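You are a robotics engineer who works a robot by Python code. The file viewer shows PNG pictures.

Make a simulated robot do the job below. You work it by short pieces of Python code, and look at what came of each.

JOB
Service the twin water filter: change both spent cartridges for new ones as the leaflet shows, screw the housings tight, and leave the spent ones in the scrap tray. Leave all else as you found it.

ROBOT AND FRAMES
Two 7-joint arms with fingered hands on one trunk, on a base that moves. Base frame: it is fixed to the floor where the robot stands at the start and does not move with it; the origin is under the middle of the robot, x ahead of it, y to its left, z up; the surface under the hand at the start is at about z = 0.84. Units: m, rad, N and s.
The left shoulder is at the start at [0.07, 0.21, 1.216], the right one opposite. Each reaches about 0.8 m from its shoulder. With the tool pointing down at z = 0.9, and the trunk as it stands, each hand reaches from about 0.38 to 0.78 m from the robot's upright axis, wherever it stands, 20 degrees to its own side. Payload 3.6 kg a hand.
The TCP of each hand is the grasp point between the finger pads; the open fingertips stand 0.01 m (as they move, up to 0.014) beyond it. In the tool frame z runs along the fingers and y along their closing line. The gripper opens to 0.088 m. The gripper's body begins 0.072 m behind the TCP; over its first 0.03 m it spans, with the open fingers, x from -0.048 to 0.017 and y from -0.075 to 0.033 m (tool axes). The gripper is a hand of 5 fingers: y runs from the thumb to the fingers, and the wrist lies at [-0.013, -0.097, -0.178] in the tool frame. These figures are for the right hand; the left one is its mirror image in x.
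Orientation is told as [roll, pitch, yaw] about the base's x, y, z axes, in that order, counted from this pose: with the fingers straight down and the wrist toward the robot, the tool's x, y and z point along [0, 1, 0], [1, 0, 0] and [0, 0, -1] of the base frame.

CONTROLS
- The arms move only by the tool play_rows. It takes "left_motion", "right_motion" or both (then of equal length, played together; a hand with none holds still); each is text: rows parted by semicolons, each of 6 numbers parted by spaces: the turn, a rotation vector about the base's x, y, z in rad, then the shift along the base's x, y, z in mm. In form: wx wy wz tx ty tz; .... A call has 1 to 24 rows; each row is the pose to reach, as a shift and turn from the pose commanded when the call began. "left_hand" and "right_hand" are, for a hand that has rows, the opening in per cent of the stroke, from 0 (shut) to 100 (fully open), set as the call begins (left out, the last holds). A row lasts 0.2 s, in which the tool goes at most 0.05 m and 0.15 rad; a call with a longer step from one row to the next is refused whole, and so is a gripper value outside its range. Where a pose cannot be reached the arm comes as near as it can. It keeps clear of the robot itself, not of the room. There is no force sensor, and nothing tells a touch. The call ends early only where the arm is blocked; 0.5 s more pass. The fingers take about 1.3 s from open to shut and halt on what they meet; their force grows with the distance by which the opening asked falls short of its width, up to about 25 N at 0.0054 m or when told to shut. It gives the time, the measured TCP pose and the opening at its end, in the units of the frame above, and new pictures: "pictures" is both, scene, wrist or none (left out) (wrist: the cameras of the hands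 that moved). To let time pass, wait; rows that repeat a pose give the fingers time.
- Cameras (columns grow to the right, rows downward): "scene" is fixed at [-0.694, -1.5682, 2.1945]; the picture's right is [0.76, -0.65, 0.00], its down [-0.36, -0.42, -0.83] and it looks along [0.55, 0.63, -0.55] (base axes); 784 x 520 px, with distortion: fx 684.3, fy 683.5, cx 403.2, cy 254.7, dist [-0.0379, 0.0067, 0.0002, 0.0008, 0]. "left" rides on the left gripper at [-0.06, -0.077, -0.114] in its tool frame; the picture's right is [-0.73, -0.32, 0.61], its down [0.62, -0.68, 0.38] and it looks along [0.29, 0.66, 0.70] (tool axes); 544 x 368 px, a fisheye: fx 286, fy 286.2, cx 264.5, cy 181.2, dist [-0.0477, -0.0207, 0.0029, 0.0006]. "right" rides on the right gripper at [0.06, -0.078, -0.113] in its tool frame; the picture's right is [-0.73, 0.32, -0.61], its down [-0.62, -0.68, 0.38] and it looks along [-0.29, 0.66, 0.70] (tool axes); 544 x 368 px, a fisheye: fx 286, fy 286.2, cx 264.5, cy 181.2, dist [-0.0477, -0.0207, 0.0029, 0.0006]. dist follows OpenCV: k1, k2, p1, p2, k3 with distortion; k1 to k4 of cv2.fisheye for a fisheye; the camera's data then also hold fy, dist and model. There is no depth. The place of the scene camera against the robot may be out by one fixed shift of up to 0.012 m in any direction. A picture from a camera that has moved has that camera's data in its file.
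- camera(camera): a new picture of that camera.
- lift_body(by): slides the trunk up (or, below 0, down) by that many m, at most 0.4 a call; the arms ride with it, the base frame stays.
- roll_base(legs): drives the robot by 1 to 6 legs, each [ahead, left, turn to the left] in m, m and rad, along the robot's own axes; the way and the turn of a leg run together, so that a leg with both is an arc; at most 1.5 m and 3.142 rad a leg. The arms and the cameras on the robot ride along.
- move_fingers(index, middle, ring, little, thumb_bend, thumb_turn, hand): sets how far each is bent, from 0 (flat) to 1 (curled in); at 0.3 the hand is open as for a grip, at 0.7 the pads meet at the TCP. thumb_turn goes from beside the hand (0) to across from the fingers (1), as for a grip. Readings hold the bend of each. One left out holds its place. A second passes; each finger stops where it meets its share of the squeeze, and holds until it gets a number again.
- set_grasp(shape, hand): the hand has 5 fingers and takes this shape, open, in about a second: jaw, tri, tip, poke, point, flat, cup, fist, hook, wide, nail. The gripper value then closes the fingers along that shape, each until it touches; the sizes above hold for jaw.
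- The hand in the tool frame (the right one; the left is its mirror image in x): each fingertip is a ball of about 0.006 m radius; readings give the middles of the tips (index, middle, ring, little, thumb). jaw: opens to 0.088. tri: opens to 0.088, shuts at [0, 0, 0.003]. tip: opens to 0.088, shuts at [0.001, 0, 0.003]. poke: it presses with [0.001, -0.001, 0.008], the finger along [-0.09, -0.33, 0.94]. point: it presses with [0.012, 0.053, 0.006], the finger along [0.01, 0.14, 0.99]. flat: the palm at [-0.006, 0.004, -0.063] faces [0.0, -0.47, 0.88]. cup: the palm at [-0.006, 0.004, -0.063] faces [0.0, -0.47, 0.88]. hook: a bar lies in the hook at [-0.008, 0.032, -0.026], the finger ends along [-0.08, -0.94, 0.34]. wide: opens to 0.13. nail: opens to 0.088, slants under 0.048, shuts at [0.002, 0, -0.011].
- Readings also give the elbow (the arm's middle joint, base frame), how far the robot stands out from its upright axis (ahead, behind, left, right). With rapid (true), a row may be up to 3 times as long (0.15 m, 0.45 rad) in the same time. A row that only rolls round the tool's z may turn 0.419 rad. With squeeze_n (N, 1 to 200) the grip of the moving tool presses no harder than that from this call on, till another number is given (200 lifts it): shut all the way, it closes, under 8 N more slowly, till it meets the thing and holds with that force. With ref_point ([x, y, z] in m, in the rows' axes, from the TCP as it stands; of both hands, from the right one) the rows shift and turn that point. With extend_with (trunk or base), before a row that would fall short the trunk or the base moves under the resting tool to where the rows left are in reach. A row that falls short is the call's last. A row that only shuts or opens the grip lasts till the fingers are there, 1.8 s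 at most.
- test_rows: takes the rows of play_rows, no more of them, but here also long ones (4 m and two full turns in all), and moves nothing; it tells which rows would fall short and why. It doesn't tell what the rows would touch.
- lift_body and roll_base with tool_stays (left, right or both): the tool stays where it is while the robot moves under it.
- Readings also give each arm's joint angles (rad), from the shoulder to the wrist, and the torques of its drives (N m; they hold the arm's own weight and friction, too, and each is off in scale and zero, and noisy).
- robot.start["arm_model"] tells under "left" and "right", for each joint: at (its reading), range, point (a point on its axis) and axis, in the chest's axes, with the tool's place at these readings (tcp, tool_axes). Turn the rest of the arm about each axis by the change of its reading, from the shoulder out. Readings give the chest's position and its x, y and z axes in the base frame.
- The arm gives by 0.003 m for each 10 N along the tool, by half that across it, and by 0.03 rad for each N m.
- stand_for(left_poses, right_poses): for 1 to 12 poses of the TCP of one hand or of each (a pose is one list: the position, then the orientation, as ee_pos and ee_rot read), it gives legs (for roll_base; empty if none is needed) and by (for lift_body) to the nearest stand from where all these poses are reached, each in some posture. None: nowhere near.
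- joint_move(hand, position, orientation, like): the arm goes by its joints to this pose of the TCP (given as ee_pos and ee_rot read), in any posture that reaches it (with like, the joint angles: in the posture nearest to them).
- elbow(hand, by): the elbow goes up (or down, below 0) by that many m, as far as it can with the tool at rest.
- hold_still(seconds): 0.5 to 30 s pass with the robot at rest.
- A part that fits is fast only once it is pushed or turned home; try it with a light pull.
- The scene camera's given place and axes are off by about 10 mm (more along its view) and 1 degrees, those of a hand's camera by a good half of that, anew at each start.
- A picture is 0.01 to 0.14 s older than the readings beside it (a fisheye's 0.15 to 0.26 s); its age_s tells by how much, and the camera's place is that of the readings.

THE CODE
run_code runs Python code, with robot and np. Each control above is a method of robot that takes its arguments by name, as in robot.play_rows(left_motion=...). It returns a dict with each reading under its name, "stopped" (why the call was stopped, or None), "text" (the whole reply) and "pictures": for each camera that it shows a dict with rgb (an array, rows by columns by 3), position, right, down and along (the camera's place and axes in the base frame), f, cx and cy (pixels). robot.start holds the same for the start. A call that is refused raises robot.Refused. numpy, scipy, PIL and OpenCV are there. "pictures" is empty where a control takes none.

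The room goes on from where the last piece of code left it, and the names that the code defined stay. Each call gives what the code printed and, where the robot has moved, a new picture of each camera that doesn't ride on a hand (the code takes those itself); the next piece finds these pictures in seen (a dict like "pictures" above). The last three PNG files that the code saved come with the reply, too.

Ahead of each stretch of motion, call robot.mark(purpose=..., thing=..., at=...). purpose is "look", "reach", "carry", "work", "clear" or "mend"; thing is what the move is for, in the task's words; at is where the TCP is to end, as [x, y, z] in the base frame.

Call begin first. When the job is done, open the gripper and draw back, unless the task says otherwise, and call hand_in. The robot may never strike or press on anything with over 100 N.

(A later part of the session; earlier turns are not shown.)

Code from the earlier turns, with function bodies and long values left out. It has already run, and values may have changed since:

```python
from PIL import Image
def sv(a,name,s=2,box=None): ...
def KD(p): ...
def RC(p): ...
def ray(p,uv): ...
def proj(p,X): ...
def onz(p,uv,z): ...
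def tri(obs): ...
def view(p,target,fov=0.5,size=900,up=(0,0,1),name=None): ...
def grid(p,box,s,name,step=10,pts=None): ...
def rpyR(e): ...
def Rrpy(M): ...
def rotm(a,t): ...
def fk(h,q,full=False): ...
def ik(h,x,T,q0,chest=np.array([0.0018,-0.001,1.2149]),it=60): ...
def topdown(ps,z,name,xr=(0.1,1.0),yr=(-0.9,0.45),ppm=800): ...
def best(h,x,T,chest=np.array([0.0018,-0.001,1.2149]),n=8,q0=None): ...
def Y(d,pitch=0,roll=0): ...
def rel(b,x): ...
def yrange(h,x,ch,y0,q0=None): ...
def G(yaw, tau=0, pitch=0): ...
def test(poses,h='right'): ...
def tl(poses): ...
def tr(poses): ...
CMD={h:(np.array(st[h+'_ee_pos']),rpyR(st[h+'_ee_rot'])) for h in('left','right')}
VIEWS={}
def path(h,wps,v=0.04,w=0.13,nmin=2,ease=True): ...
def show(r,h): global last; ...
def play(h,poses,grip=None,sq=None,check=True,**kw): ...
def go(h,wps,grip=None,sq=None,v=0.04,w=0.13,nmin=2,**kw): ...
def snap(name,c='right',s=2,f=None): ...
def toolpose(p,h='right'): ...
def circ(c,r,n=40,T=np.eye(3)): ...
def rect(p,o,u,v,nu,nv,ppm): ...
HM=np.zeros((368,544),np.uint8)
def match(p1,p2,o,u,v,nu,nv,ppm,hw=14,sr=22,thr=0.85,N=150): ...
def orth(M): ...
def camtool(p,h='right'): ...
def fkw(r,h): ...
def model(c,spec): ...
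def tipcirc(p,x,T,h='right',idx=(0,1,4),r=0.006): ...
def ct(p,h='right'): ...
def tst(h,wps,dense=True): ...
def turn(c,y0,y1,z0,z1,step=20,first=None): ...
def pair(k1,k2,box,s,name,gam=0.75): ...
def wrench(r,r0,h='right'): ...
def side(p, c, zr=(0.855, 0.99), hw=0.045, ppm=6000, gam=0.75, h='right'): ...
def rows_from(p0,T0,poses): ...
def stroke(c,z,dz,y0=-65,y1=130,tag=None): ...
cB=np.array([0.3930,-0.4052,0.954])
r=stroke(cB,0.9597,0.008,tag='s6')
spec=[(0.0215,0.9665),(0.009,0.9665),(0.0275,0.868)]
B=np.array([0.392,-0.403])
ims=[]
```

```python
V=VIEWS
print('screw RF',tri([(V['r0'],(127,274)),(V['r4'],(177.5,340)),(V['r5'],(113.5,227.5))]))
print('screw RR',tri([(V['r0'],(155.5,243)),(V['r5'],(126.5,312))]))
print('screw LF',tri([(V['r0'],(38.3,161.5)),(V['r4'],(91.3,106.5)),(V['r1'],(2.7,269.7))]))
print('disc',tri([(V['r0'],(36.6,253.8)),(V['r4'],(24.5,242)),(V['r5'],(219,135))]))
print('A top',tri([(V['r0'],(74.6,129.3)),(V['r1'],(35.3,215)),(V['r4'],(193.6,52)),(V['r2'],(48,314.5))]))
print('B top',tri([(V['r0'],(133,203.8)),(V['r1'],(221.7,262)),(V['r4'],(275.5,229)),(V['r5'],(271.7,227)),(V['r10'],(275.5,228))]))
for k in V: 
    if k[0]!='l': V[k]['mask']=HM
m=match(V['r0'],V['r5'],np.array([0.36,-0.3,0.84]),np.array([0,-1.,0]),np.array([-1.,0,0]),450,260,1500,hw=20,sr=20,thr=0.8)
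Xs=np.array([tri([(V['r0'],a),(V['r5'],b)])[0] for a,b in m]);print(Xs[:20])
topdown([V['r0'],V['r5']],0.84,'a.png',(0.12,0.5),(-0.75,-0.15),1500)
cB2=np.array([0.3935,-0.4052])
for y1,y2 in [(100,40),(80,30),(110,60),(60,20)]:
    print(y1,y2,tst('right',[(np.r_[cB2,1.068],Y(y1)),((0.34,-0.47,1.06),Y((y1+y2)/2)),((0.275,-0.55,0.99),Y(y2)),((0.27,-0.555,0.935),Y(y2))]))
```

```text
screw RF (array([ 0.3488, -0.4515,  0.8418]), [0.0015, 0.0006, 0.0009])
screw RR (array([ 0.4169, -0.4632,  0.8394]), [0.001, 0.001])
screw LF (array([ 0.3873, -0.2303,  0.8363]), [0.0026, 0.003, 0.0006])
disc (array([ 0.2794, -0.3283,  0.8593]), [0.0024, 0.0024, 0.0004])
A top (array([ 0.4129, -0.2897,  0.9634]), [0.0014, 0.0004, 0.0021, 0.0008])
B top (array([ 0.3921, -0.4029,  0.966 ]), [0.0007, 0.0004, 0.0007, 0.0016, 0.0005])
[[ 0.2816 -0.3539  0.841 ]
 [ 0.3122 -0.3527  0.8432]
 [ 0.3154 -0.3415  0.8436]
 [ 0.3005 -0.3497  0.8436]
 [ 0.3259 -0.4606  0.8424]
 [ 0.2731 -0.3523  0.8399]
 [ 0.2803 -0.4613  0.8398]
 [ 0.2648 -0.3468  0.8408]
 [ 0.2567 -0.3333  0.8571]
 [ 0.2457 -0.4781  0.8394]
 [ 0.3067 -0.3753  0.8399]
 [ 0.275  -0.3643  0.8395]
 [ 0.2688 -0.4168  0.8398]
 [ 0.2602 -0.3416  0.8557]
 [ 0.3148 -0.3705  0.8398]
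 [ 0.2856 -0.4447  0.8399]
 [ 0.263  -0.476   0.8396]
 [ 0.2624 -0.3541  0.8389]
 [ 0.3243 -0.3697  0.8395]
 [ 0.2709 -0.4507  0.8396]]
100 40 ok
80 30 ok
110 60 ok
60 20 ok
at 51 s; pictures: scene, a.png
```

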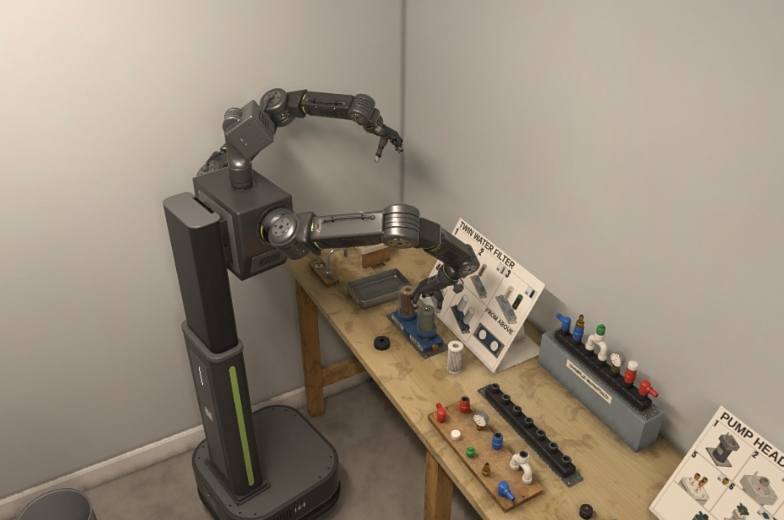

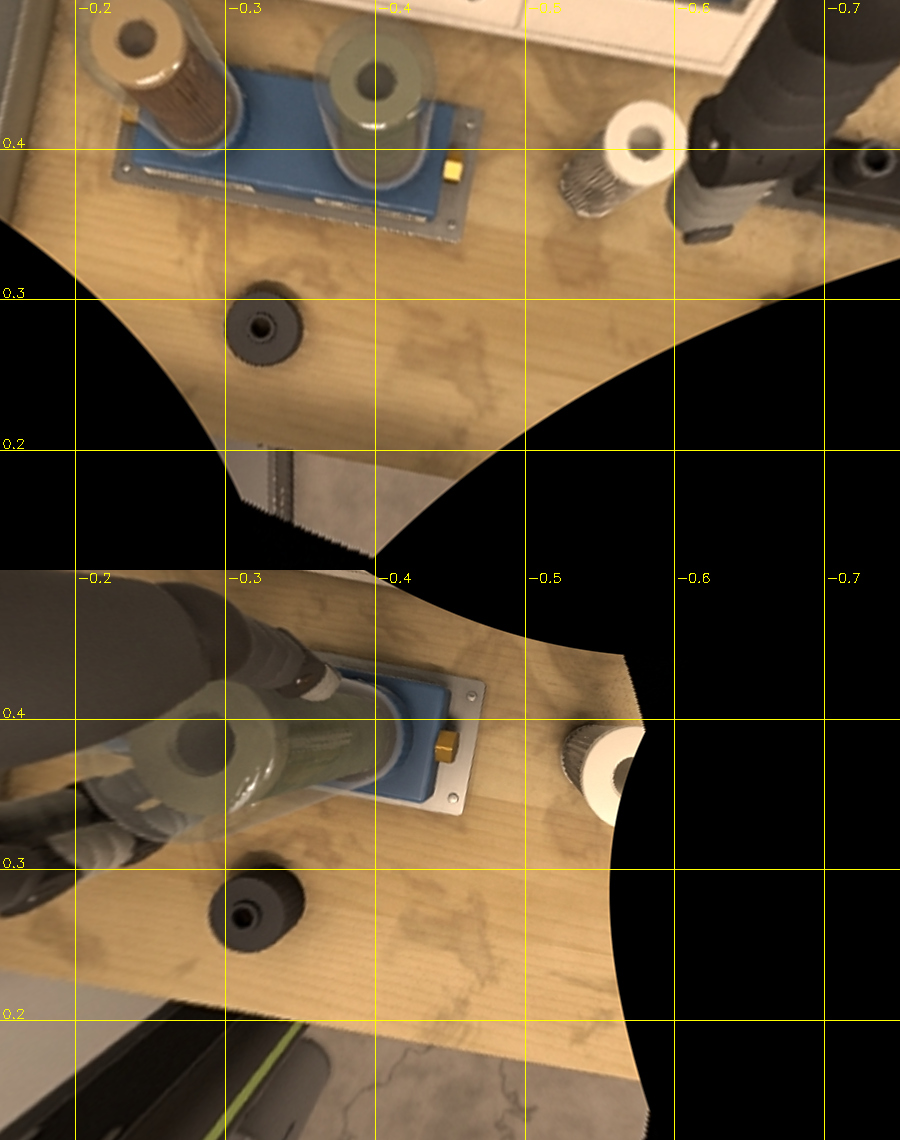

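```python
robot.mark(purpose='carry',thing='right housing to the bench',at=[0.27,-0.555,0.93])
go('right',[(np.r_[cB2,1.0],Y(120)),(np.r_[cB2,1.07],Y(90))],v=0.02)
p=snap('h1',f='a.png');ct(p)
```

```text
t 53.3 stopped None pos [ 0.3916 -0.4051  1.0711] rpy [-0.3 -0.2 90.1] w 0.0421
  err mm [-1.9  0.1  1.1] deg [ 0.2 -0.3  0.1] chest z 1.2507 elbow [0.1411, -0.4752, 1.3851]
  q [-0.307, 2.11, -0.197, 1.693, -0.319, 1.141, 1.222] tq [8.07, 10.51, 5.49, -2.42, 0.47, 0.34, 0.07]
  tips [[0.0073, 0.0308, 0.0037], [-0.0077, 0.0305, 0.003], [-0.0213, -0.005, -0.0548], [-0.0305, -0.005, -0.0589], [0.0005, -0.0321, 0.0029]]
  camtool [ 0.3937 -0.4024  1.0727] [-0.4 -0.3 90.2] minus cmd mm [0.2 2.8 2.7]
at 53 s; pictures: scene, a.png
```

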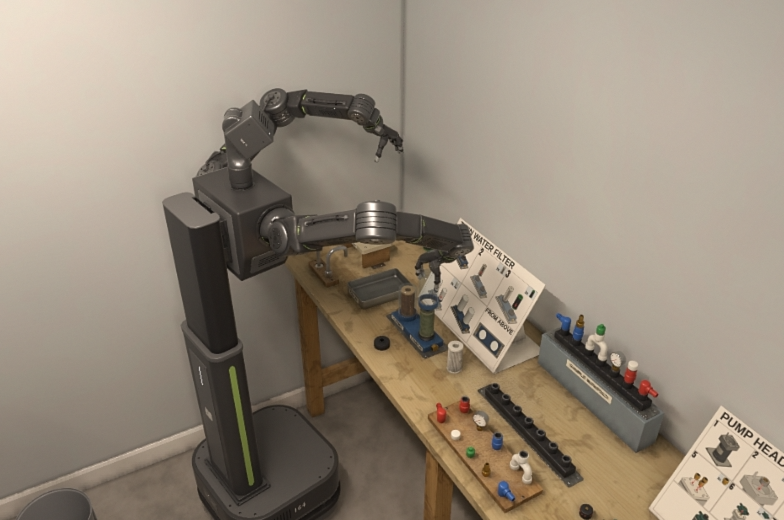

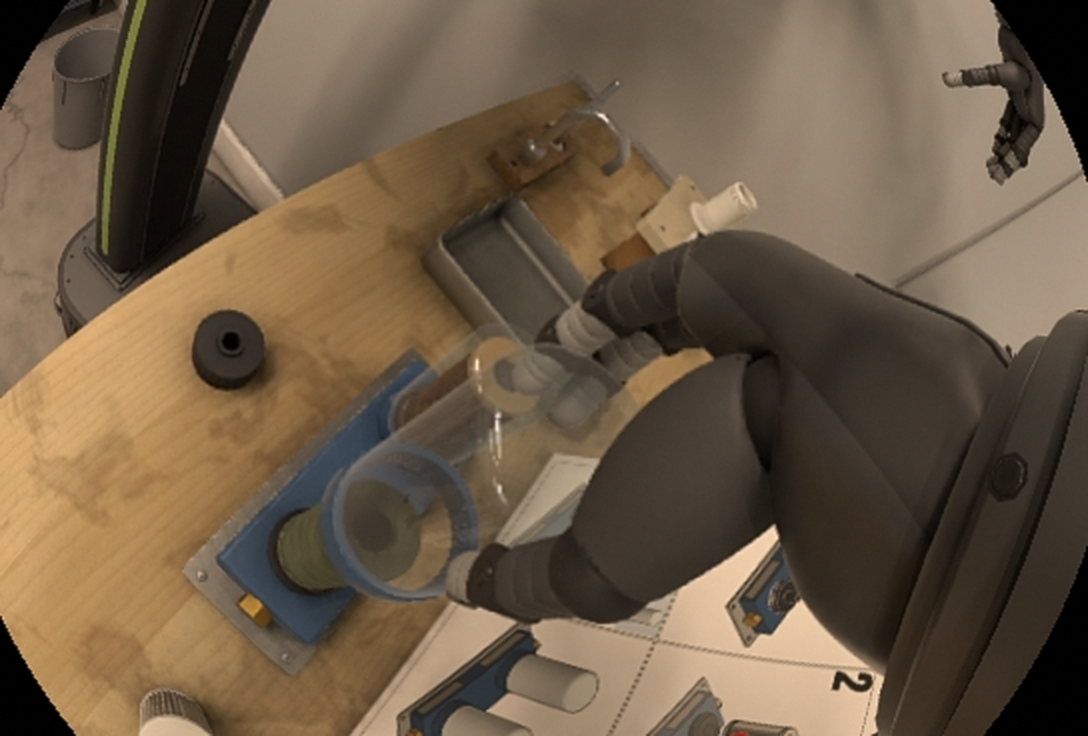

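```python
p=V['h1'];x,T=camtool(p)
pts=np.vstack([circ(x+T@[-0.002,0,0.091],0.031,48,T),circ(x+T@[-0.002,0,0.078],0.031,48,T),circ(x+T@[-0.002,0,0.091],0.0265,48,T)])
grid(p,(90,190,260,340),7,'a.png',pts=pts)
grid(seen['scene'],(395,255,465,355),10,'b.png')
print('block top corner',tri([(V['r0'],(121.5,265.5)),(V['r4'],(178,325)),(V['r5'],(136,219.5))]))
```

```text
block top corner (array([ 0.3509, -0.4363,  0.8631]), [0.0008, 0.0008, 0.0011])
at 53 s; pictures: a.png, b.png
```

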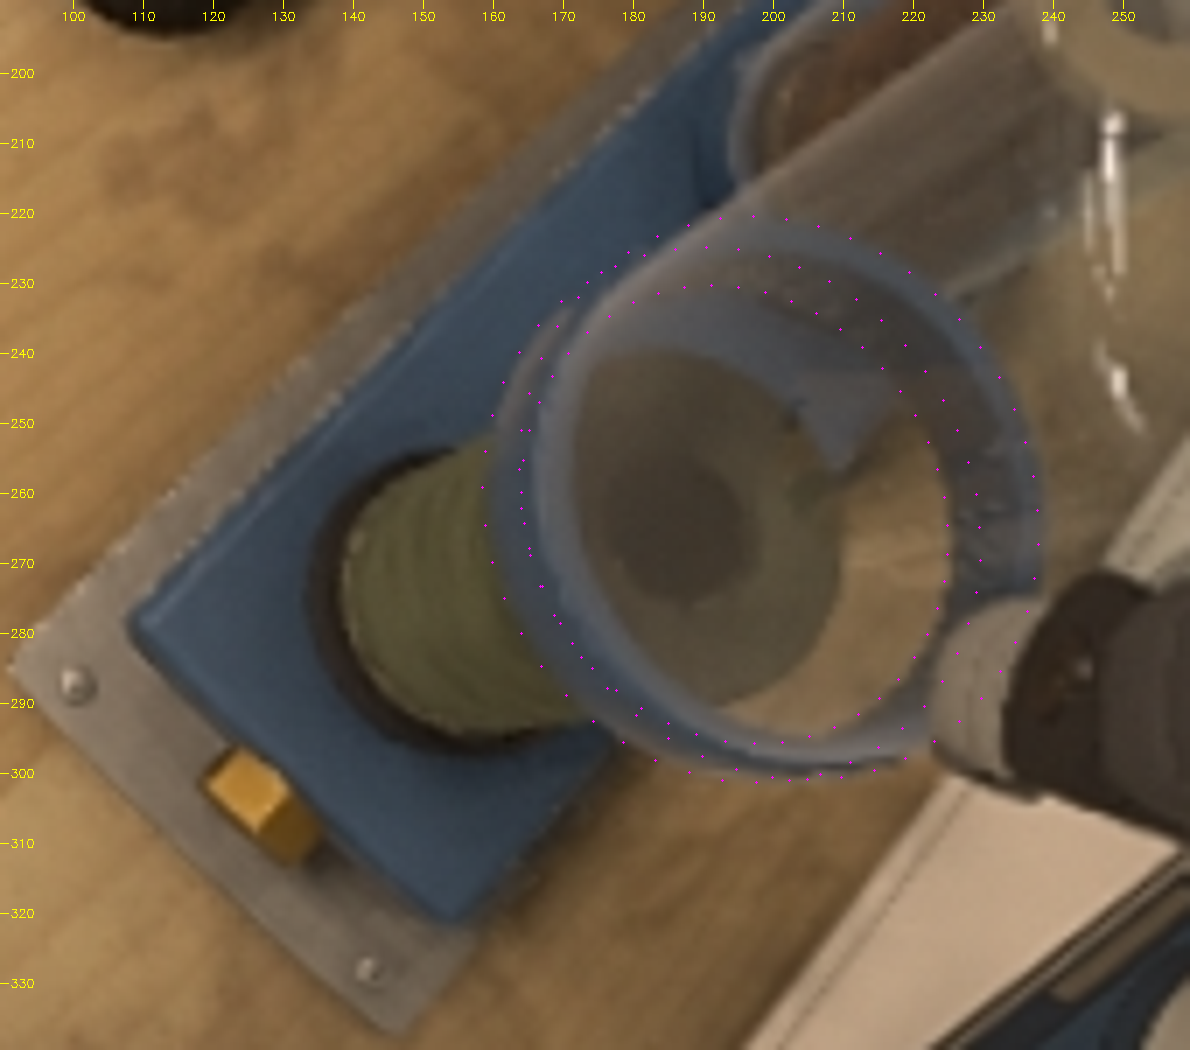

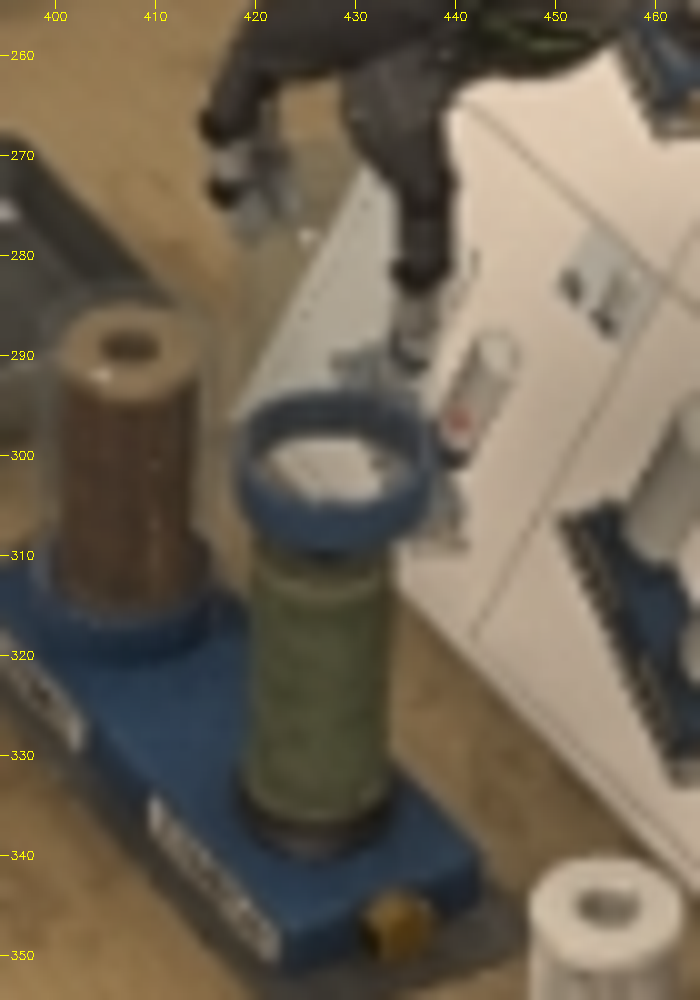

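```python
P2=np.array([0.27,-0.555])
ps=path('right',[((0.345,-0.46,1.066),Y(65)),((0.28,-0.545,1.0),Y(40)),(np.r_[P2,0.945],Y(35))],v=0.04)
ps+=[(np.r_[P2,z],Y(35)) for z in (0.937,0.932,0.9295)]
r=play('right',ps)
p=snap('h2',f='a.png');ct(p)
```

```text
t 56.4 stopped None pos [ 0.2694 -0.554   0.9306] rpy [-0.2 -0.3 35.4] w 0.0421
  err mm [-0.6  1.   1.1] deg [ 0.1 -0.4  0.4] chest z 1.2506 elbow [0.0471, -0.5045, 1.338]
  q [0.346, 1.953, -1.354, 1.648, 0.063, 0.653, 1.077] tq [3.04, 13.07, 4.03, -1.82, 0.31, 0.42, 0.06]
  tips [[0.0055, 0.0303, 0.0028], [-0.0066, 0.0295, 0.0032], [-0.0205, -0.0039, -0.0546], [-0.0305, -0.005, -0.0589], [-0.0008, -0.0321, 0.0029]]
  camtool [ 0.2689 -0.5518  0.9326] [-0.  -0.3 35.5] minus cmd mm [-1.1  3.2  3.1]
at 56 s; pictures: scene, a.png
```

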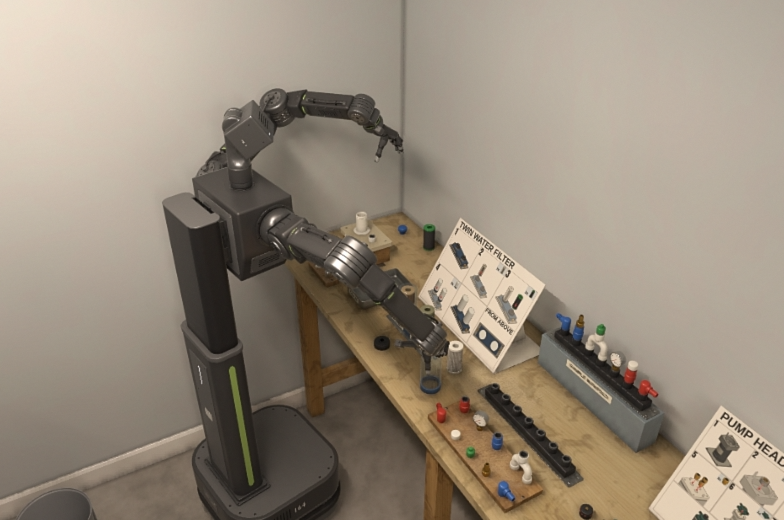

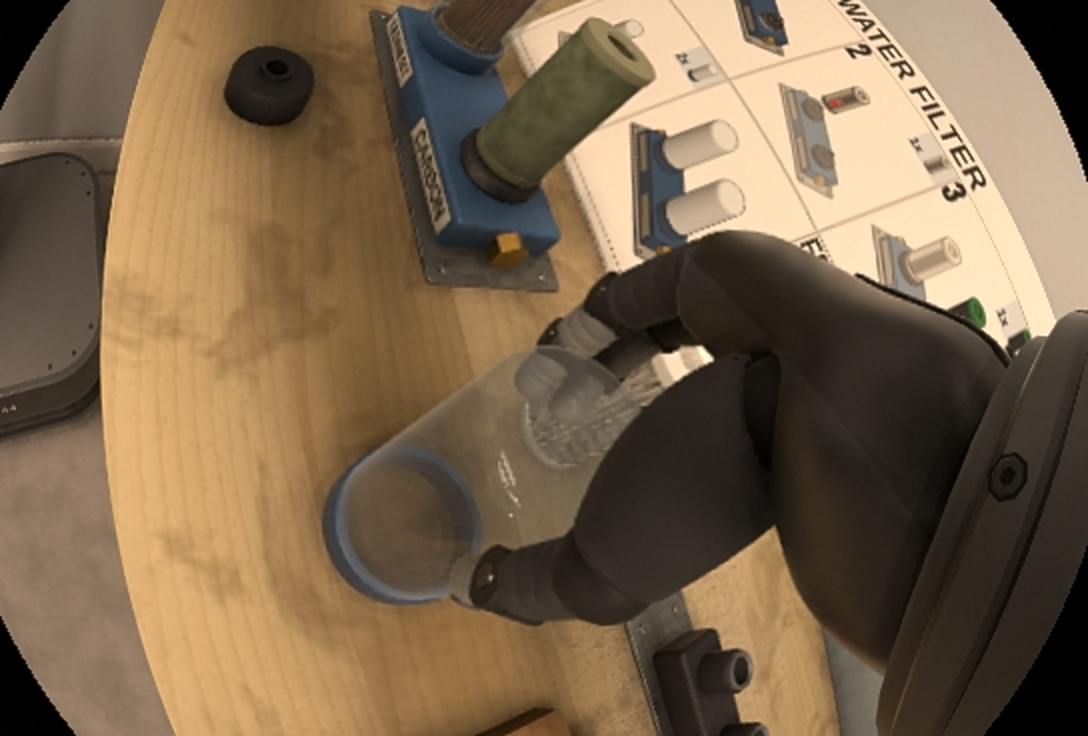

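```python
A=np.array([0.4127,-0.2900]);cA=np.array([0.4137,-0.2920,0.954])
for y in [-65,-55,-45]:
    print(y,tst('right',[(np.r_[P2,0.975],Y(35)),((0.33,-0.42,1.005),Y(5)),(np.r_[cA[:2],1.0],Y(-20)),(np.r_[cA[:2],0.954],Y(y))]),tst('right',[(np.r_[P2,0.975],Y(35)),((0.33,-0.42,1.005),Y(5)),(np.r_[cA[:2],1.0],Y(-20)),(np.r_[cA[:2],0.954],Y(y)),(cA,Y(30)),(cA,Y(135))]))
robot.mark(purpose='clear',thing='right housing',at=[0.27,-0.555,0.975])
r=play('right',[(np.r_[P2,0.9285],Y(35))]*4+[(np.r_[P2,0.945],Y(35)),(np.r_[P2,0.975],Y(35))],grip=85)
p=snap('h3',f='a.png');ct(p)
```

```text
-65 ok ok
-55 ok ok
-45 ok ok
t 58.2 stopped None pos [ 0.2678 -0.5532  0.9768] rpy [-0.1 -0.3 35.4] w 0.0749
  err mm [-2.2  1.8  1.8] deg [ 0.2 -0.3  0.4] chest z 1.2506 elbow [0.0335, -0.4933, 1.3716]
  q [0.328, 2.072, -1.302, 1.709, 0.056, 0.703, 1.134] tq [2.7, 13.24, 3.88, -1.58, 0.26, 0.23, 0.05]
  tips [[0.0069, 0.0424, 0.0035], [-0.0067, 0.0431, 0.0046], [-0.0202, -0.0062, -0.0464], [-0.0297, -0.0076, -0.052], [-0.0003, -0.0436, 0.0026]]
  camtool [ 0.269  -0.5525  0.9768] [-0.  -0.3 35.4] minus cmd mm [-1.   2.5  1.8]
at 58 s; pictures: scene, a.png
```

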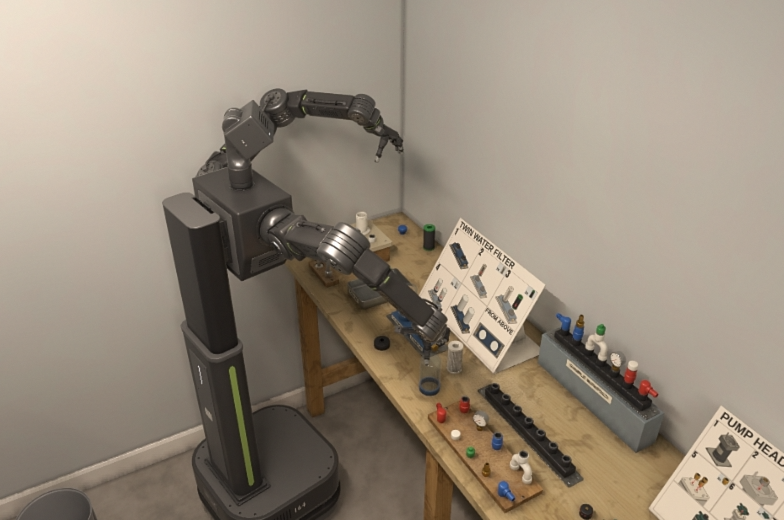

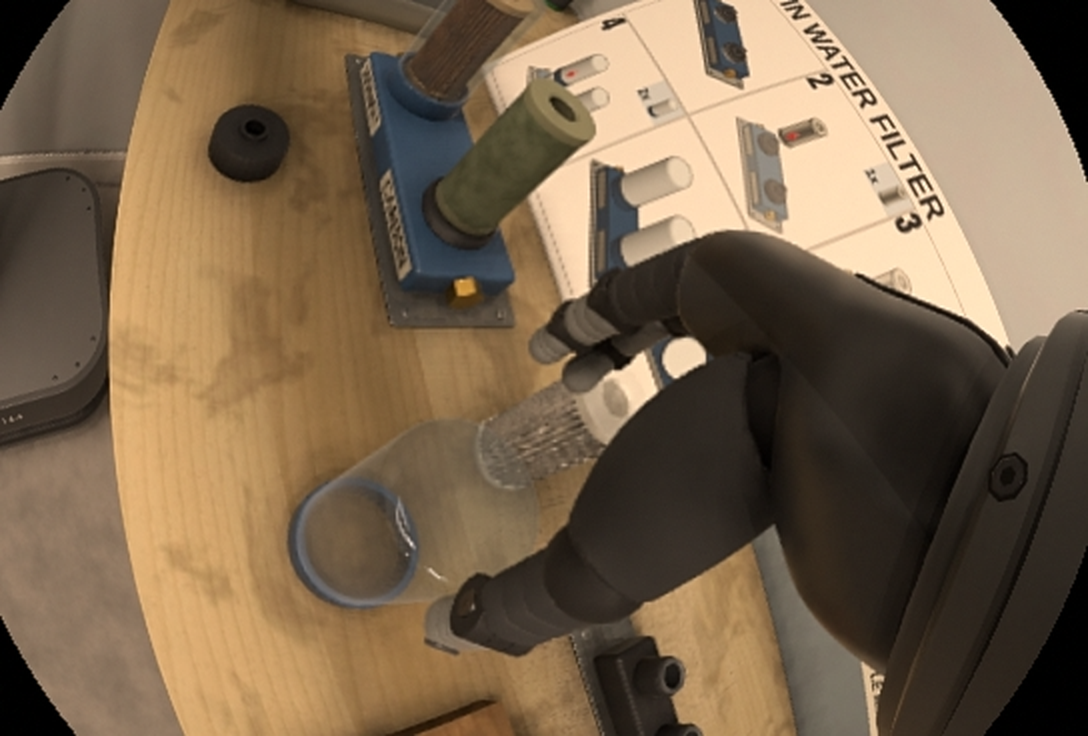

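```python
wp=[((0.33,-0.42,1.005),Y(5)),(np.r_[cA[:2],0.995],Y(-30)),(np.r_[cA[:2],0.96],Y(-60)),(np.r_[cA[:2],0.954],Y(-80))]
print(tst('right',wp),tst('right',wp+[(cA,Y(30)),(cA,Y(145))]))
robot.mark(purpose='reach',thing='left housing',at=list(cA))
go('right',wp)
p=snap('a0');ct(p)
spec=[(0.0215,0.9655),(0.009,0.9655),(0.0275,0.968),(0.031,0.865)]
grid(p,(60,100,400,368),3,'a.png',step=20,pts=model(A,spec))
print(robot.test_rows(right_motion=rows_from(*CMD['right'],turn(cA,-80,143,0.954,0.956,21)))['text'])
```

```text
ok ok
t 63.0 stopped None pos [ 0.4114 -0.29    0.9541] rpy [ -0.3   0.1 -80. ] w 0.0749
  err mm [-2.3  2.   0.1] deg [0.1 0.3 0. ] chest z 1.2498 elbow [0.3065, -0.3785, 1.3523]
  q [-1.066, 2.517, 0.501, 2.168, 1.276, -1.344, 2.862] tq [11.41, 1.93, 3.81, -0.53, -0.26, -0.37, 0.05]
  tips [[0.0069, 0.0424, 0.0035], [-0.0067, 0.0431, 0.0046], [-0.0202, -0.0062, -0.0464], [-0.0297, -0.0076, -0.052], [-0.0003, -0.0436, 0.0026]]
  camtool [ 0.4115 -0.2902  0.9546] [ -0.4   0.  -79.7] minus cmd mm [-2.2  1.8  0.6]
every row is in reach
right fingertips at the last pose, as now bent (base frame): [[0.374, -0.271, 0.953], [0.382, -0.259, 0.953], [0.43, -0.278, 1.003], [0.436, -0.271, 1.009], [0.447, -0.317, 0.955]]
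at 63 s; pictures: scene, a.png
```

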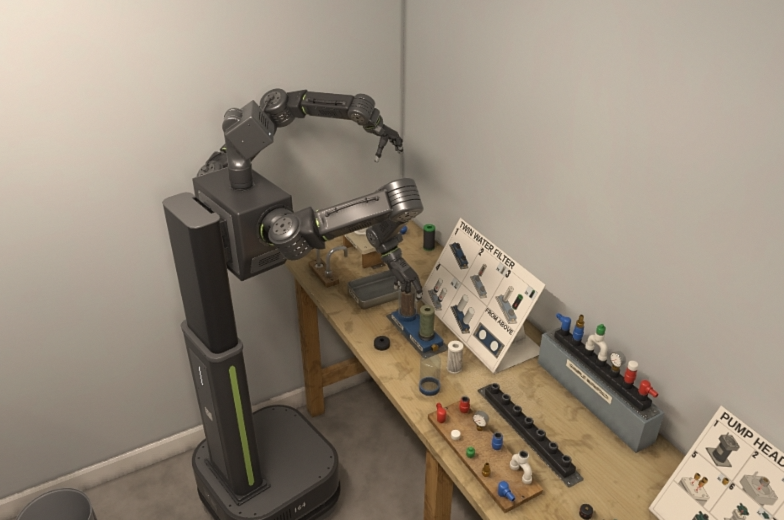

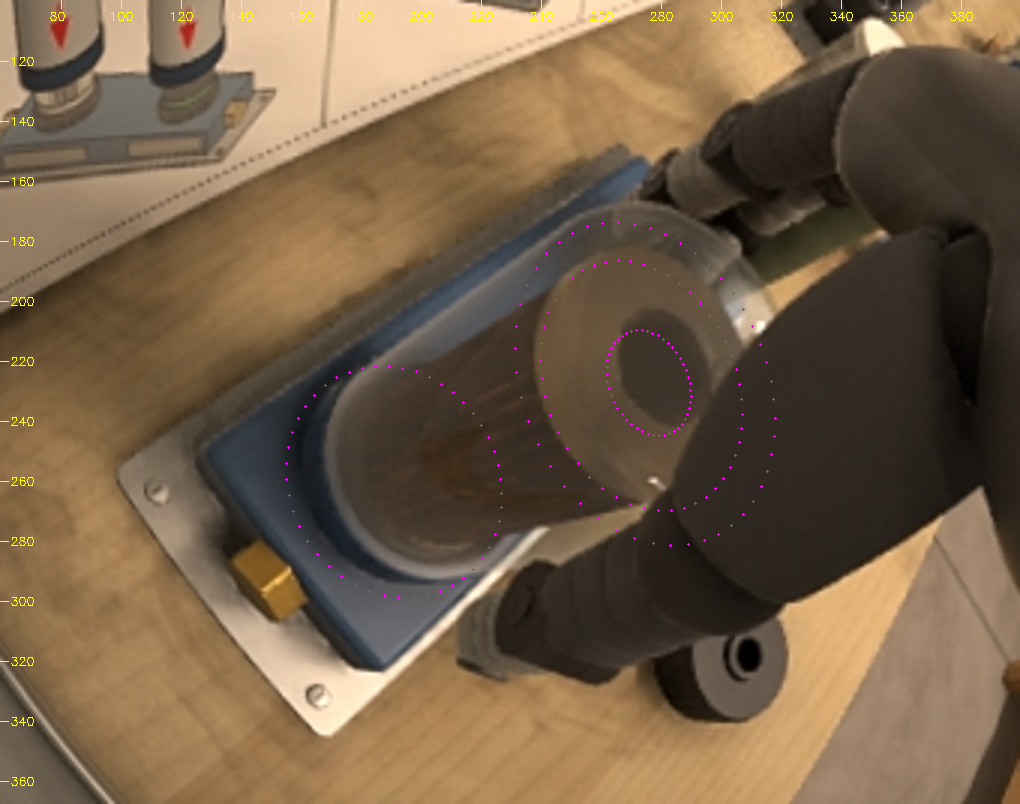

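```python
cA=np.array([0.4138,-0.2933,0.954])
robot.mark(purpose='work',thing='unscrew left housing',at=list(cA))
r=play('right',[(cA,Y(-80))]*5,grip=0)
p=snap('a1');ct(p);print(wrench(r,V['a0']['r']))
r=play('right',turn(cA,-80,143,0.954,0.9555,21,first=[0.3,0.4]))
p=snap('a2');ct(p)
pair('a1','a2',(100,160,330,330),4,'a.png')
```

```text
t 64.5 stopped None pos [ 0.4124 -0.2921  0.9552] rpy [ -0.3   0.1 -79.9] w 0.049
  err mm [-1.4  1.2  1.2] deg [0.1 0.4 0.1] chest z 1.2498 elbow [0.3065, -0.3785, 1.3523]
  q [-1.066, 2.513, 0.497, 2.168, 1.274, -1.344, 2.861] tq [12.14, 2.71, 4.07, -0.74, -0.39, -0.77, 0.16]
  tips [[0.008, 0.0337, 0.003], [-0.0071, 0.0334, 0.003], [-0.0215, -0.006, -0.0489], [-0.03, -0.0067, -0.0547], [-0.0002, -0.0293, 0.0015]]
  camtool [ 0.4118 -0.2911  0.955 ] [ -0.2   0.1 -79.7] minus cmd mm [-2.   2.2  1. ]
[ 0.44  1.87  1.1  -0.64 -0.07 -0.16]
t 67.8 stopped None pos [ 0.4127 -0.2949  0.9573] rpy [ -0.6   0.1 143.1] w 0.0421
  err mm [-1.1 -1.6  1.8] deg [ 0.4 -0.4  0.1] chest z 1.2508 elbow [0.2828, -0.4171, 1.3315]
  q [-1.11, 2.367, 0.435, 1.606, -0.532, 1.196, 0.759] tq [11.51, 4.18, 5.02, -0.37, 0.62, 0.41, 0.06]
  tips [[0.0074, 0.0309, 0.0035], [-0.0081, 0.0307, 0.0044], [-0.0212, -0.0029, -0.0549], [-0.0314, -0.0049, -0.0588], [0.0011, -0.031, 0.0028]]
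  camtool [ 0.4131 -0.294   0.9568] [ -0.6   0.1 143.2] minus cmd mm [-0.7 -0.7  1.3]
at 68 s; pictures: scene, a.png
```

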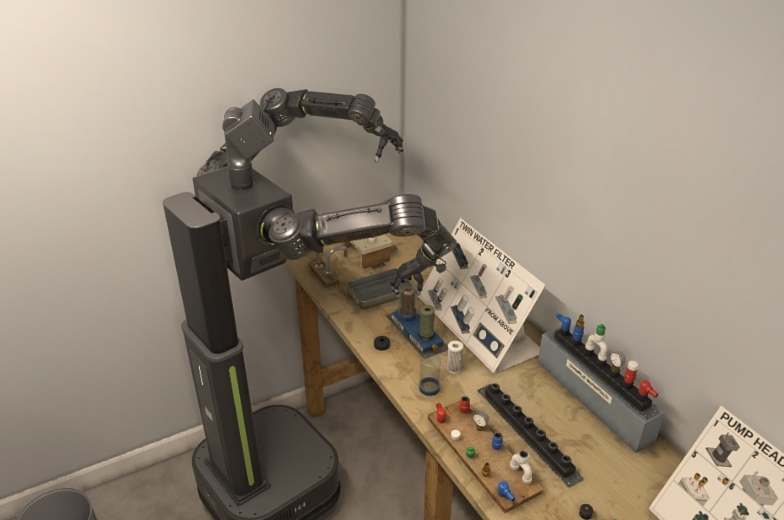

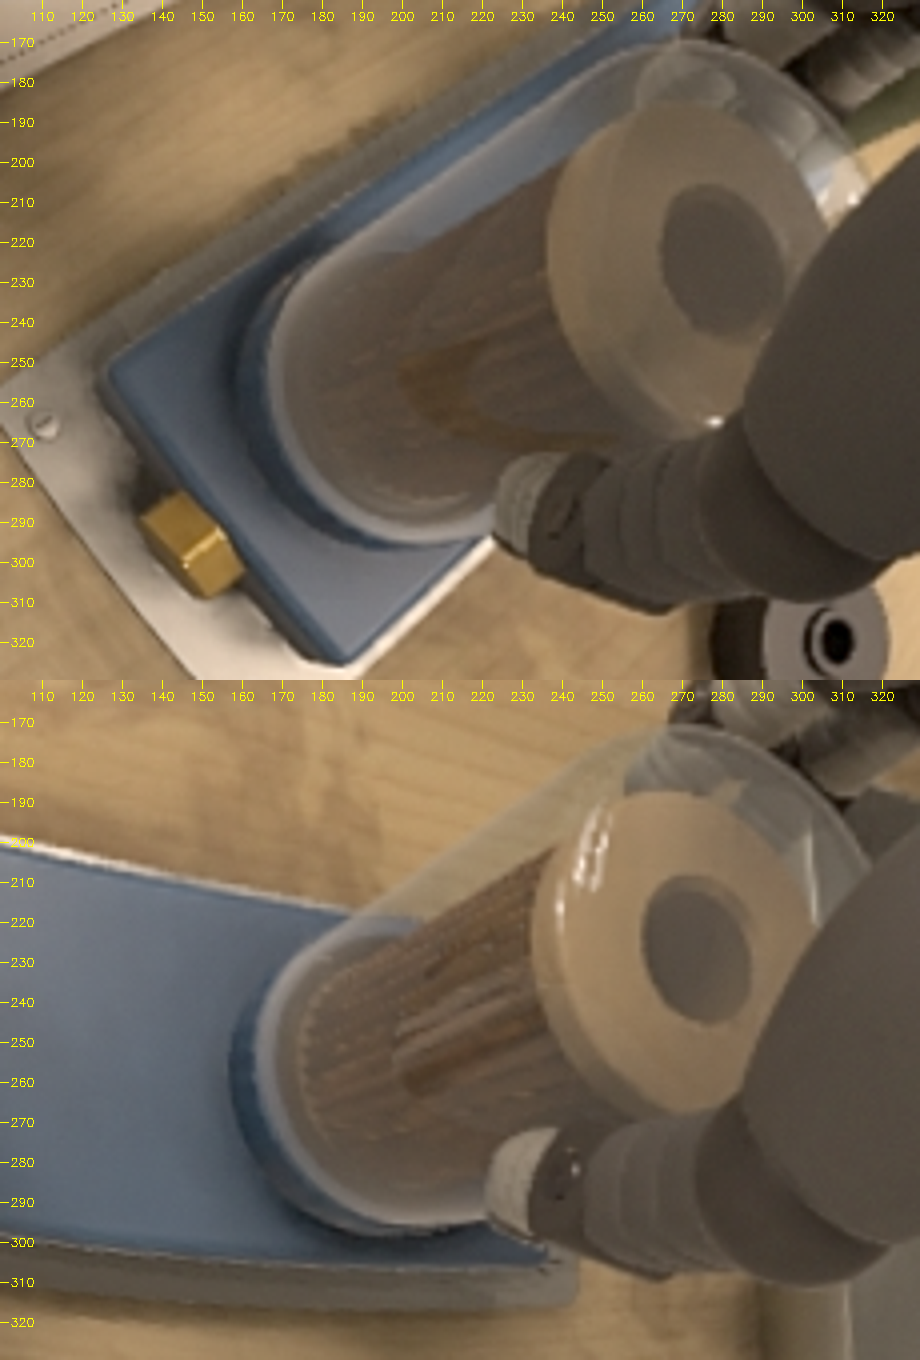

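```python
cA=np.array([0.4142,-0.2957,0.954])
for i in range(3):
    r=stroke(cA,0.9553+0.0013*i,0.0016,-80,143,tag='a%d'%(i+3))
Image.fromarray(np.hstack([side(V[k],(0.413,-0.294),(0.79,1.02),0.04,5000) for k in ['a0','a3a','a5a']])).save('b.png')
```

```text
t 70.9 stopped None pos [ 0.412  -0.295   0.9558] rpy [ -0.2  -0.3 -80.3] w 0.0744
  err mm [-2.2  0.7  0.5] deg [-0.3  0.1 -0.3] chest z 1.2501 elbow [0.3063, -0.3811, 1.3536]
  q [-1.059, 2.506, 0.492, 2.169, 1.271, -1.349, 2.862] tq [11.35, 2.87, 4.26, -0.5, -0.2, -0.53, 0.1]
  tips [[0.0083, 0.0423, 0.0035], [-0.0069, 0.0421, 0.0036], [-0.0214, -0.0061, -0.0473], [-0.0307, -0.0062, -0.0526], [-0.0001, -0.0433, 0.0034]]
t 75.4 stopped None pos [ 0.412  -0.2949  0.9582] rpy [ -0.4  -0.5 143.4] w 0.042
  err mm [-2.2  0.8  1.3] deg [0.6 0.2 0.4] chest z 1.2503 elbow [0.2868, -0.416, 1.3302]
  q [-1.101, 2.377, 0.414, 1.599, -0.51, 1.204, 0.737] tq [13.19, 3.19, 4.16, -3.01, -0.45, 0.3, 0.07]
  tips [[0.0072, 0.0295, 0.0031], [-0.007, 0.0294, 0.0031], [-0.0212, -0.004, -0.0548], [-0.0305, -0.0048, -0.0584], [0.0014, -0.032, 0.0035]]
  camtool [ 0.4117 -0.2926  0.9585] [ -0.4  -0.5 143.5] minus cmd mm [-2.5  3.1  1.6]
t 79.4 stopped None pos [ 0.4128 -0.2949  0.957 ] rpy [ -0.3  -0.2 -80.1] w 0.0743
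  err mm [-1.4  0.8  0.4] deg [-0.3  0.2 -0.1] chest z 1.2526 elbow [0.3073, -0.3799, 1.3559]
  q [-1.054, 2.522, 0.48, 2.168, 1.278, -1.335, 2.864] tq [11.38, 2.82, 4.17, -0.55, -0.16, -0.5, 0.06]
  tips [[0.0075, 0.0428, 0.0047], [-0.0086, 0.0421, 0.0043], [-0.0205, -0.0063, -0.0463], [-0.0312, -0.0078, -0.0522], [-0.0004, -0.0433, 0.0029]]
t 83.9 stopped None pos [ 0.4109 -0.2963  0.9599] rpy [  0.   -0.3 143. ] w 0.0417
  err mm [-3.3 -0.6  1.7] deg [ 0.2  0.3 -0. ] chest z 1.2507 elbow [0.2837, -0.4161, 1.3287]
  q [-1.101, 2.37, 0.426, 1.599, -0.522, 1.211, 0.757] tq [12.54, 3.56, 4.55, -2.81, -0.32, -0.08, -0.03]
  tips [[0.0067, 0.029, 0.0028], [-0.0075, 0.0298, 0.0032], [-0.0218, -0.0034, -0.0552], [-0.0311, -0.0057, -0.0586], [-0.0019, -0.0317, 0.0014]]
  camtool [ 0.4104 -0.2942  0.9604] [ -0.   -0.4 143. ] minus cmd mm [-3.8  1.5  2.2]
t 87.8 stopped None pos [ 0.4121 -0.2951  0.9594] rpy [ -0.1  -0.2 -80. ] w 0.0712
  err mm [-2.1  0.6  1.5] deg [-0.2  0.  -0. ] chest z 1.2497 elbow [0.305, -0.3803, 1.3559]
  q [-1.047, 2.512, 0.487, 2.175, 1.278, -1.342, 2.859] tq [11.34, 2.72, 4.24, -0.54, -0.19, -0.5, 0.11]
  tips [[0.0078, 0.0416, 0.0029], [-0.0083, 0.0423, 0.0037], [-0.0214, -0.005, -0.047], [-0.0295, -0.007, -0.0518], [0.0, -0.0426, 0.0017]]
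t 92.5 stopped None pos [ 0.4119 -0.2963  0.9609] rpy [ -0.2  -0.5 143. ] w 0.0422
  err mm [-2.3 -0.6  1.4] deg [ 0.4  0.3 -0. ] chest z 1.2503 elbow [0.2885, -0.414, 1.335]
  q [-1.087, 2.388, 0.398, 1.599, -0.494, 1.203, 0.737] tq [13.15, 4.25, 5.71, -2.28, 0.28, -0.12, -0.1]
  tips [[0.0075, 0.0306, 0.0043], [-0.0068, 0.0314, 0.0033], [-0.0208, -0.0037, -0.0548], [-0.0305, -0.0046, -0.0596], [-0.0002, -0.0314, 0.0019]]
  camtool [ 0.412  -0.2948  0.9605] [ -0.2  -0.5 143.1] minus cmd mm [-2.2  0.9  1. ]
at 92 s; pictures: scene, b.png
```

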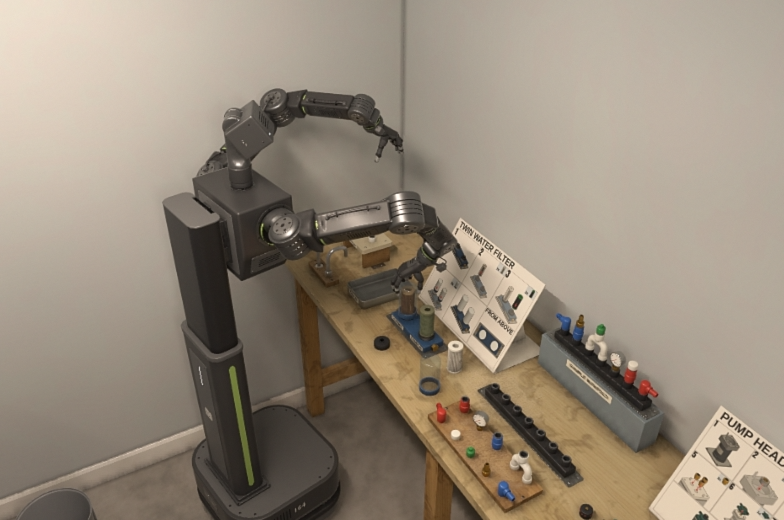

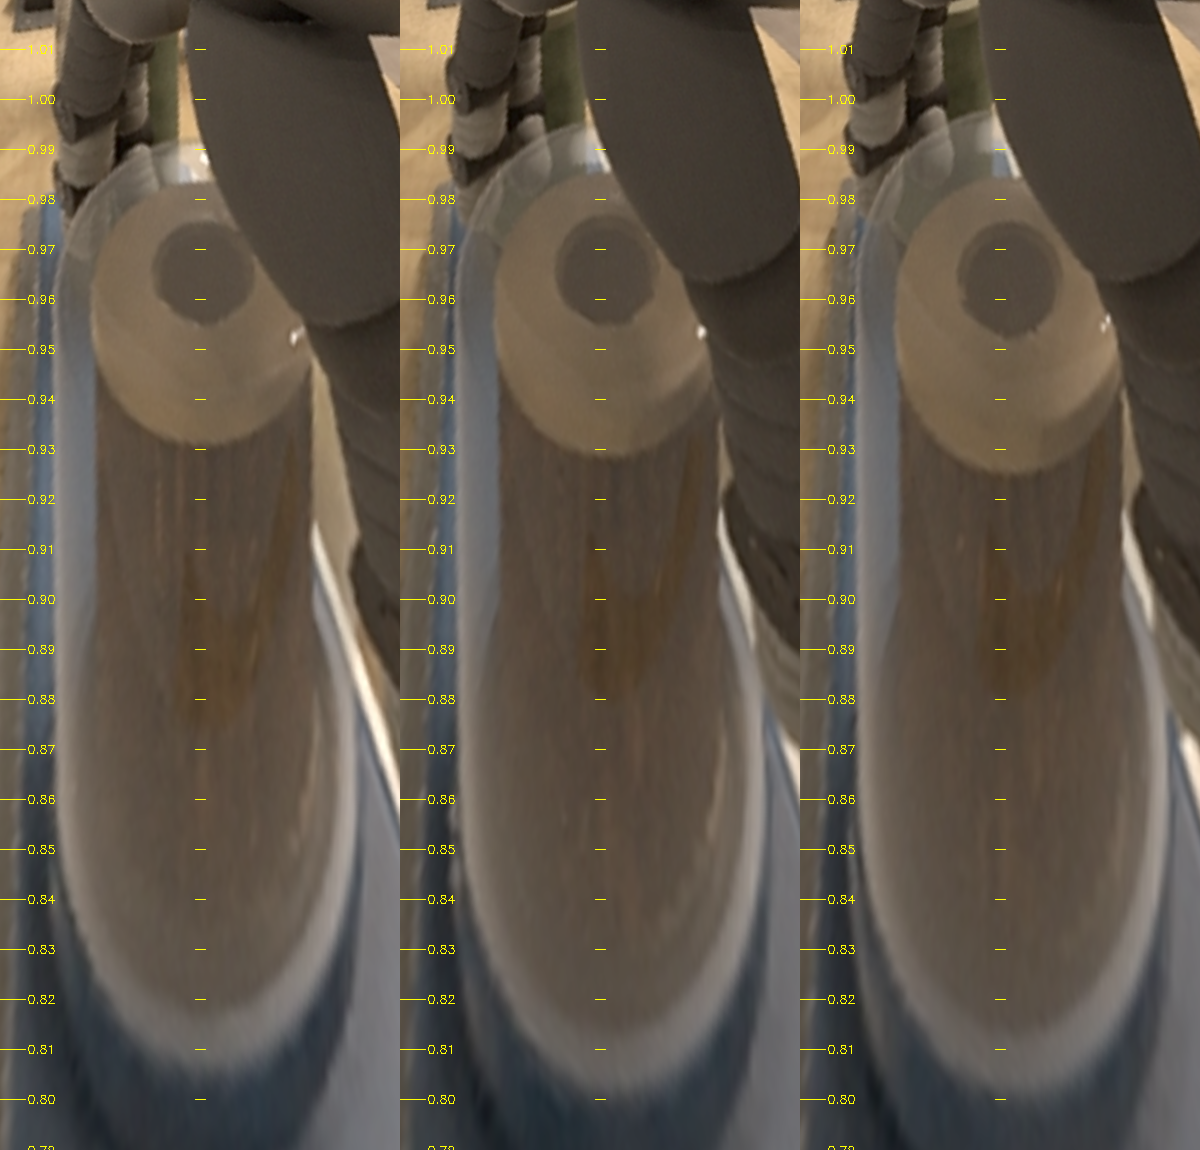

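```python
cA=np.array([0.4133,-0.2957,0.954])
r=stroke(cA,0.9595,0.008,-80,143,tag='a6');print(wrench(r,V['a5b']['r']))
pair('a5b','a6b',(100,160,330,330),4,'a.png')
```

```text
t 96.7 stopped None pos [ 0.4122 -0.294   0.9605] rpy [ -0.2  -0.1 -80.2] w 0.0726
  err mm [-1.1  1.7  1. ] deg [-0.1  0.2 -0.2] chest z 1.2514 elbow [0.303, -0.3797, 1.3595]
  q [-1.037, 2.519, 0.475, 2.178, 1.285, -1.33, 2.864] tq [11.74, 2.05, 3.75, -0.63, -0.23, -0.36, 0.08]
  tips [[0.0085, 0.0416, 0.0032], [-0.0072, 0.0418, 0.0049], [-0.0216, -0.0064, -0.0455], [-0.0302, -0.0077, -0.0518], [0.0004, -0.043, 0.0026]]
t 101.5 stopped None pos [ 0.4118 -0.2949  0.9687] rpy [ -0.1  -0.2 143.1] w 0.0414
  err mm [-1.5  0.8  1.2] deg [0.2 0.1 0.1] chest z 1.2521 elbow [0.2862, -0.4142, 1.3372]
  q [-1.063, 2.379, 0.4, 1.614, -0.503, 1.213, 0.754] tq [12.7, 4.13, 4.9, -1.62, 0.34, 0.55, 0.06]
  tips [[0.0085, 0.0305, 0.0029], [-0.0072, 0.0311, 0.0033], [-0.0211, -0.0037, -0.0548], [-0.0302, -0.0051, -0.0604], [0.0002, -0.0316, 0.003]]
  camtool [ 0.4127 -0.2935  0.9681] [ -0.1  -0.2 143. ] minus cmd mm [-0.6  2.2  0.6]
[-2.25 -0.7   0.87  0.    0.2  -0.02]
at 101 s; pictures: scene, a.png
```

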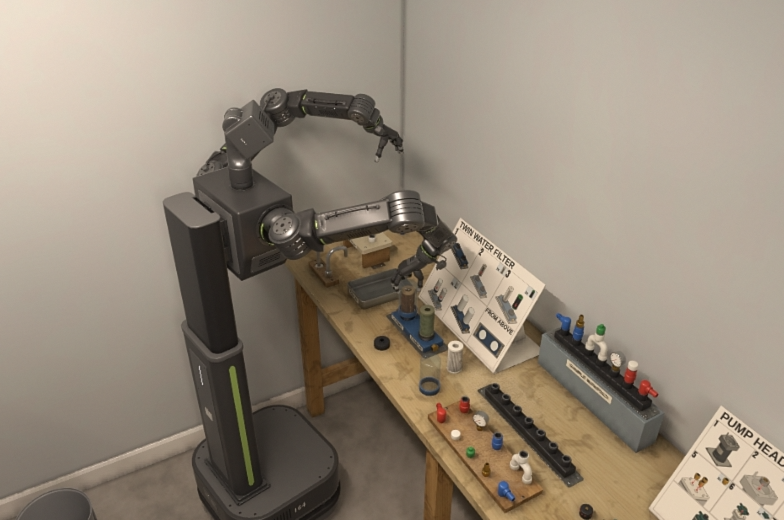

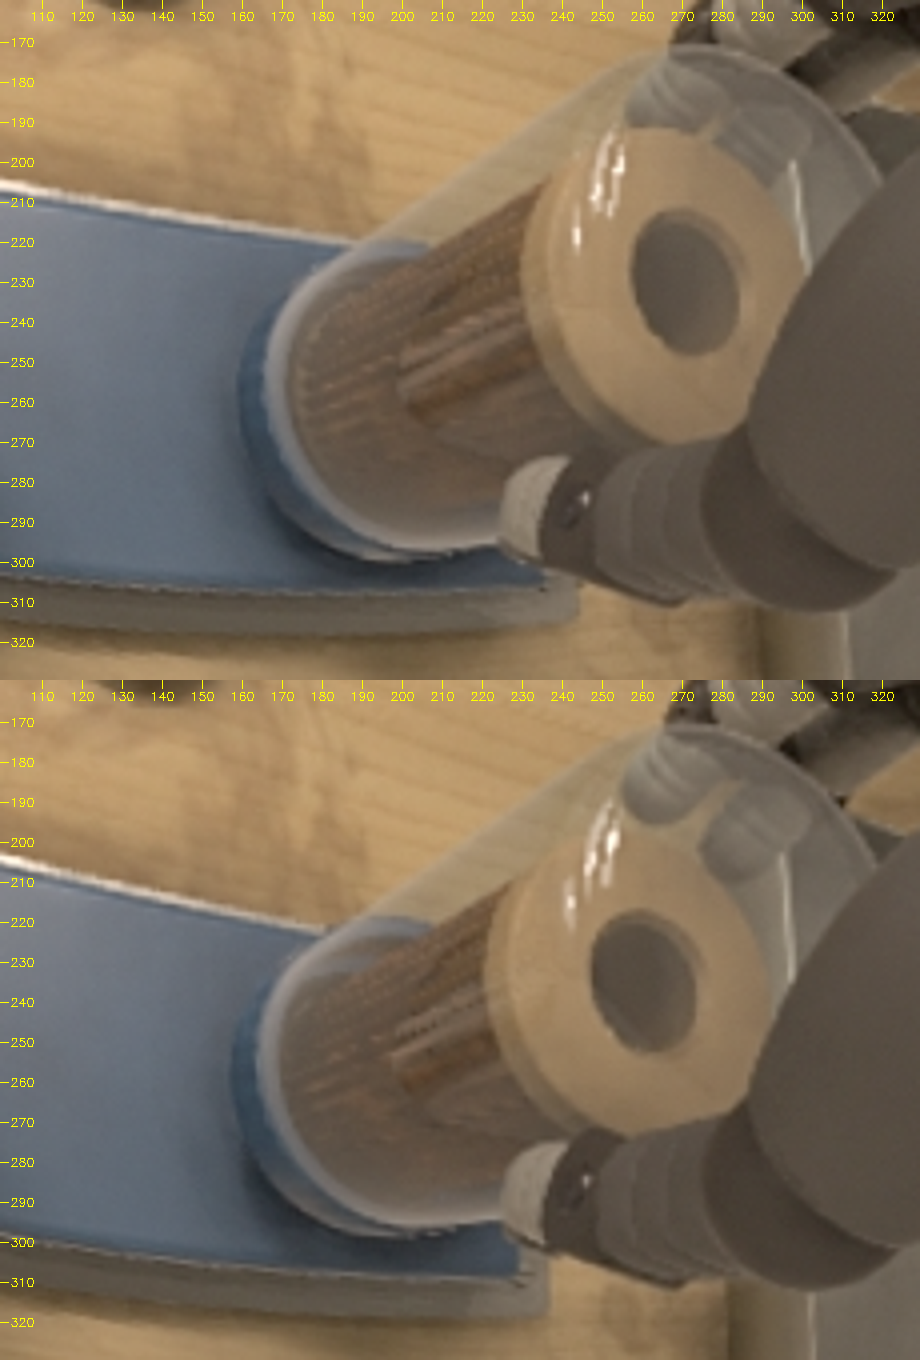

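```python
P1=np.array([0.287,-0.432])
lift=[(np.r_[cA[:2],1.0],Y(130)),(np.r_[cA[:2],1.07],Y(100))]
car=[((0.36,-0.345,1.07),Y(80)),((0.297,-0.42,1.02),Y(55)),(np.r_[P1,0.945],Y(45))]
print(tst('right',lift+car))
robot.mark(purpose='carry',thing='left housing to the bench',at=[0.287,-0.432,0.929])
go('right',lift,v=0.02)
p=snap('h4',f='a.png');ct(p)
```

```text
ok
t 104.2 stopped None pos [ 0.4121 -0.2936  1.0702] rpy [ -0.3  -0.2 100.3] w 0.0418
  err mm [-1.2  2.1  0.2] deg [ 0.3 -0.3  0.3] chest z 1.249 elbow [0.1911, -0.4584, 1.388]
  q [-0.552, 2.196, 0.168, 1.845, -0.354, 1.023, 1.351] tq [9.79, 7.95, 5.5, -1.62, 0.36, 0.11, 0.07]
  tips [[0.0063, 0.0305, 0.0038], [-0.0082, 0.0298, 0.0026], [-0.0211, -0.0037, -0.0548], [-0.0302, -0.0051, -0.0604], [0.0002, -0.0316, 0.003]]
  camtool [ 0.4118 -0.2928  1.0719] [ -0.4  -0.3 100.3] minus cmd mm [-1.5  2.9  1.9]
at 104 s; pictures: scene, a.png
```

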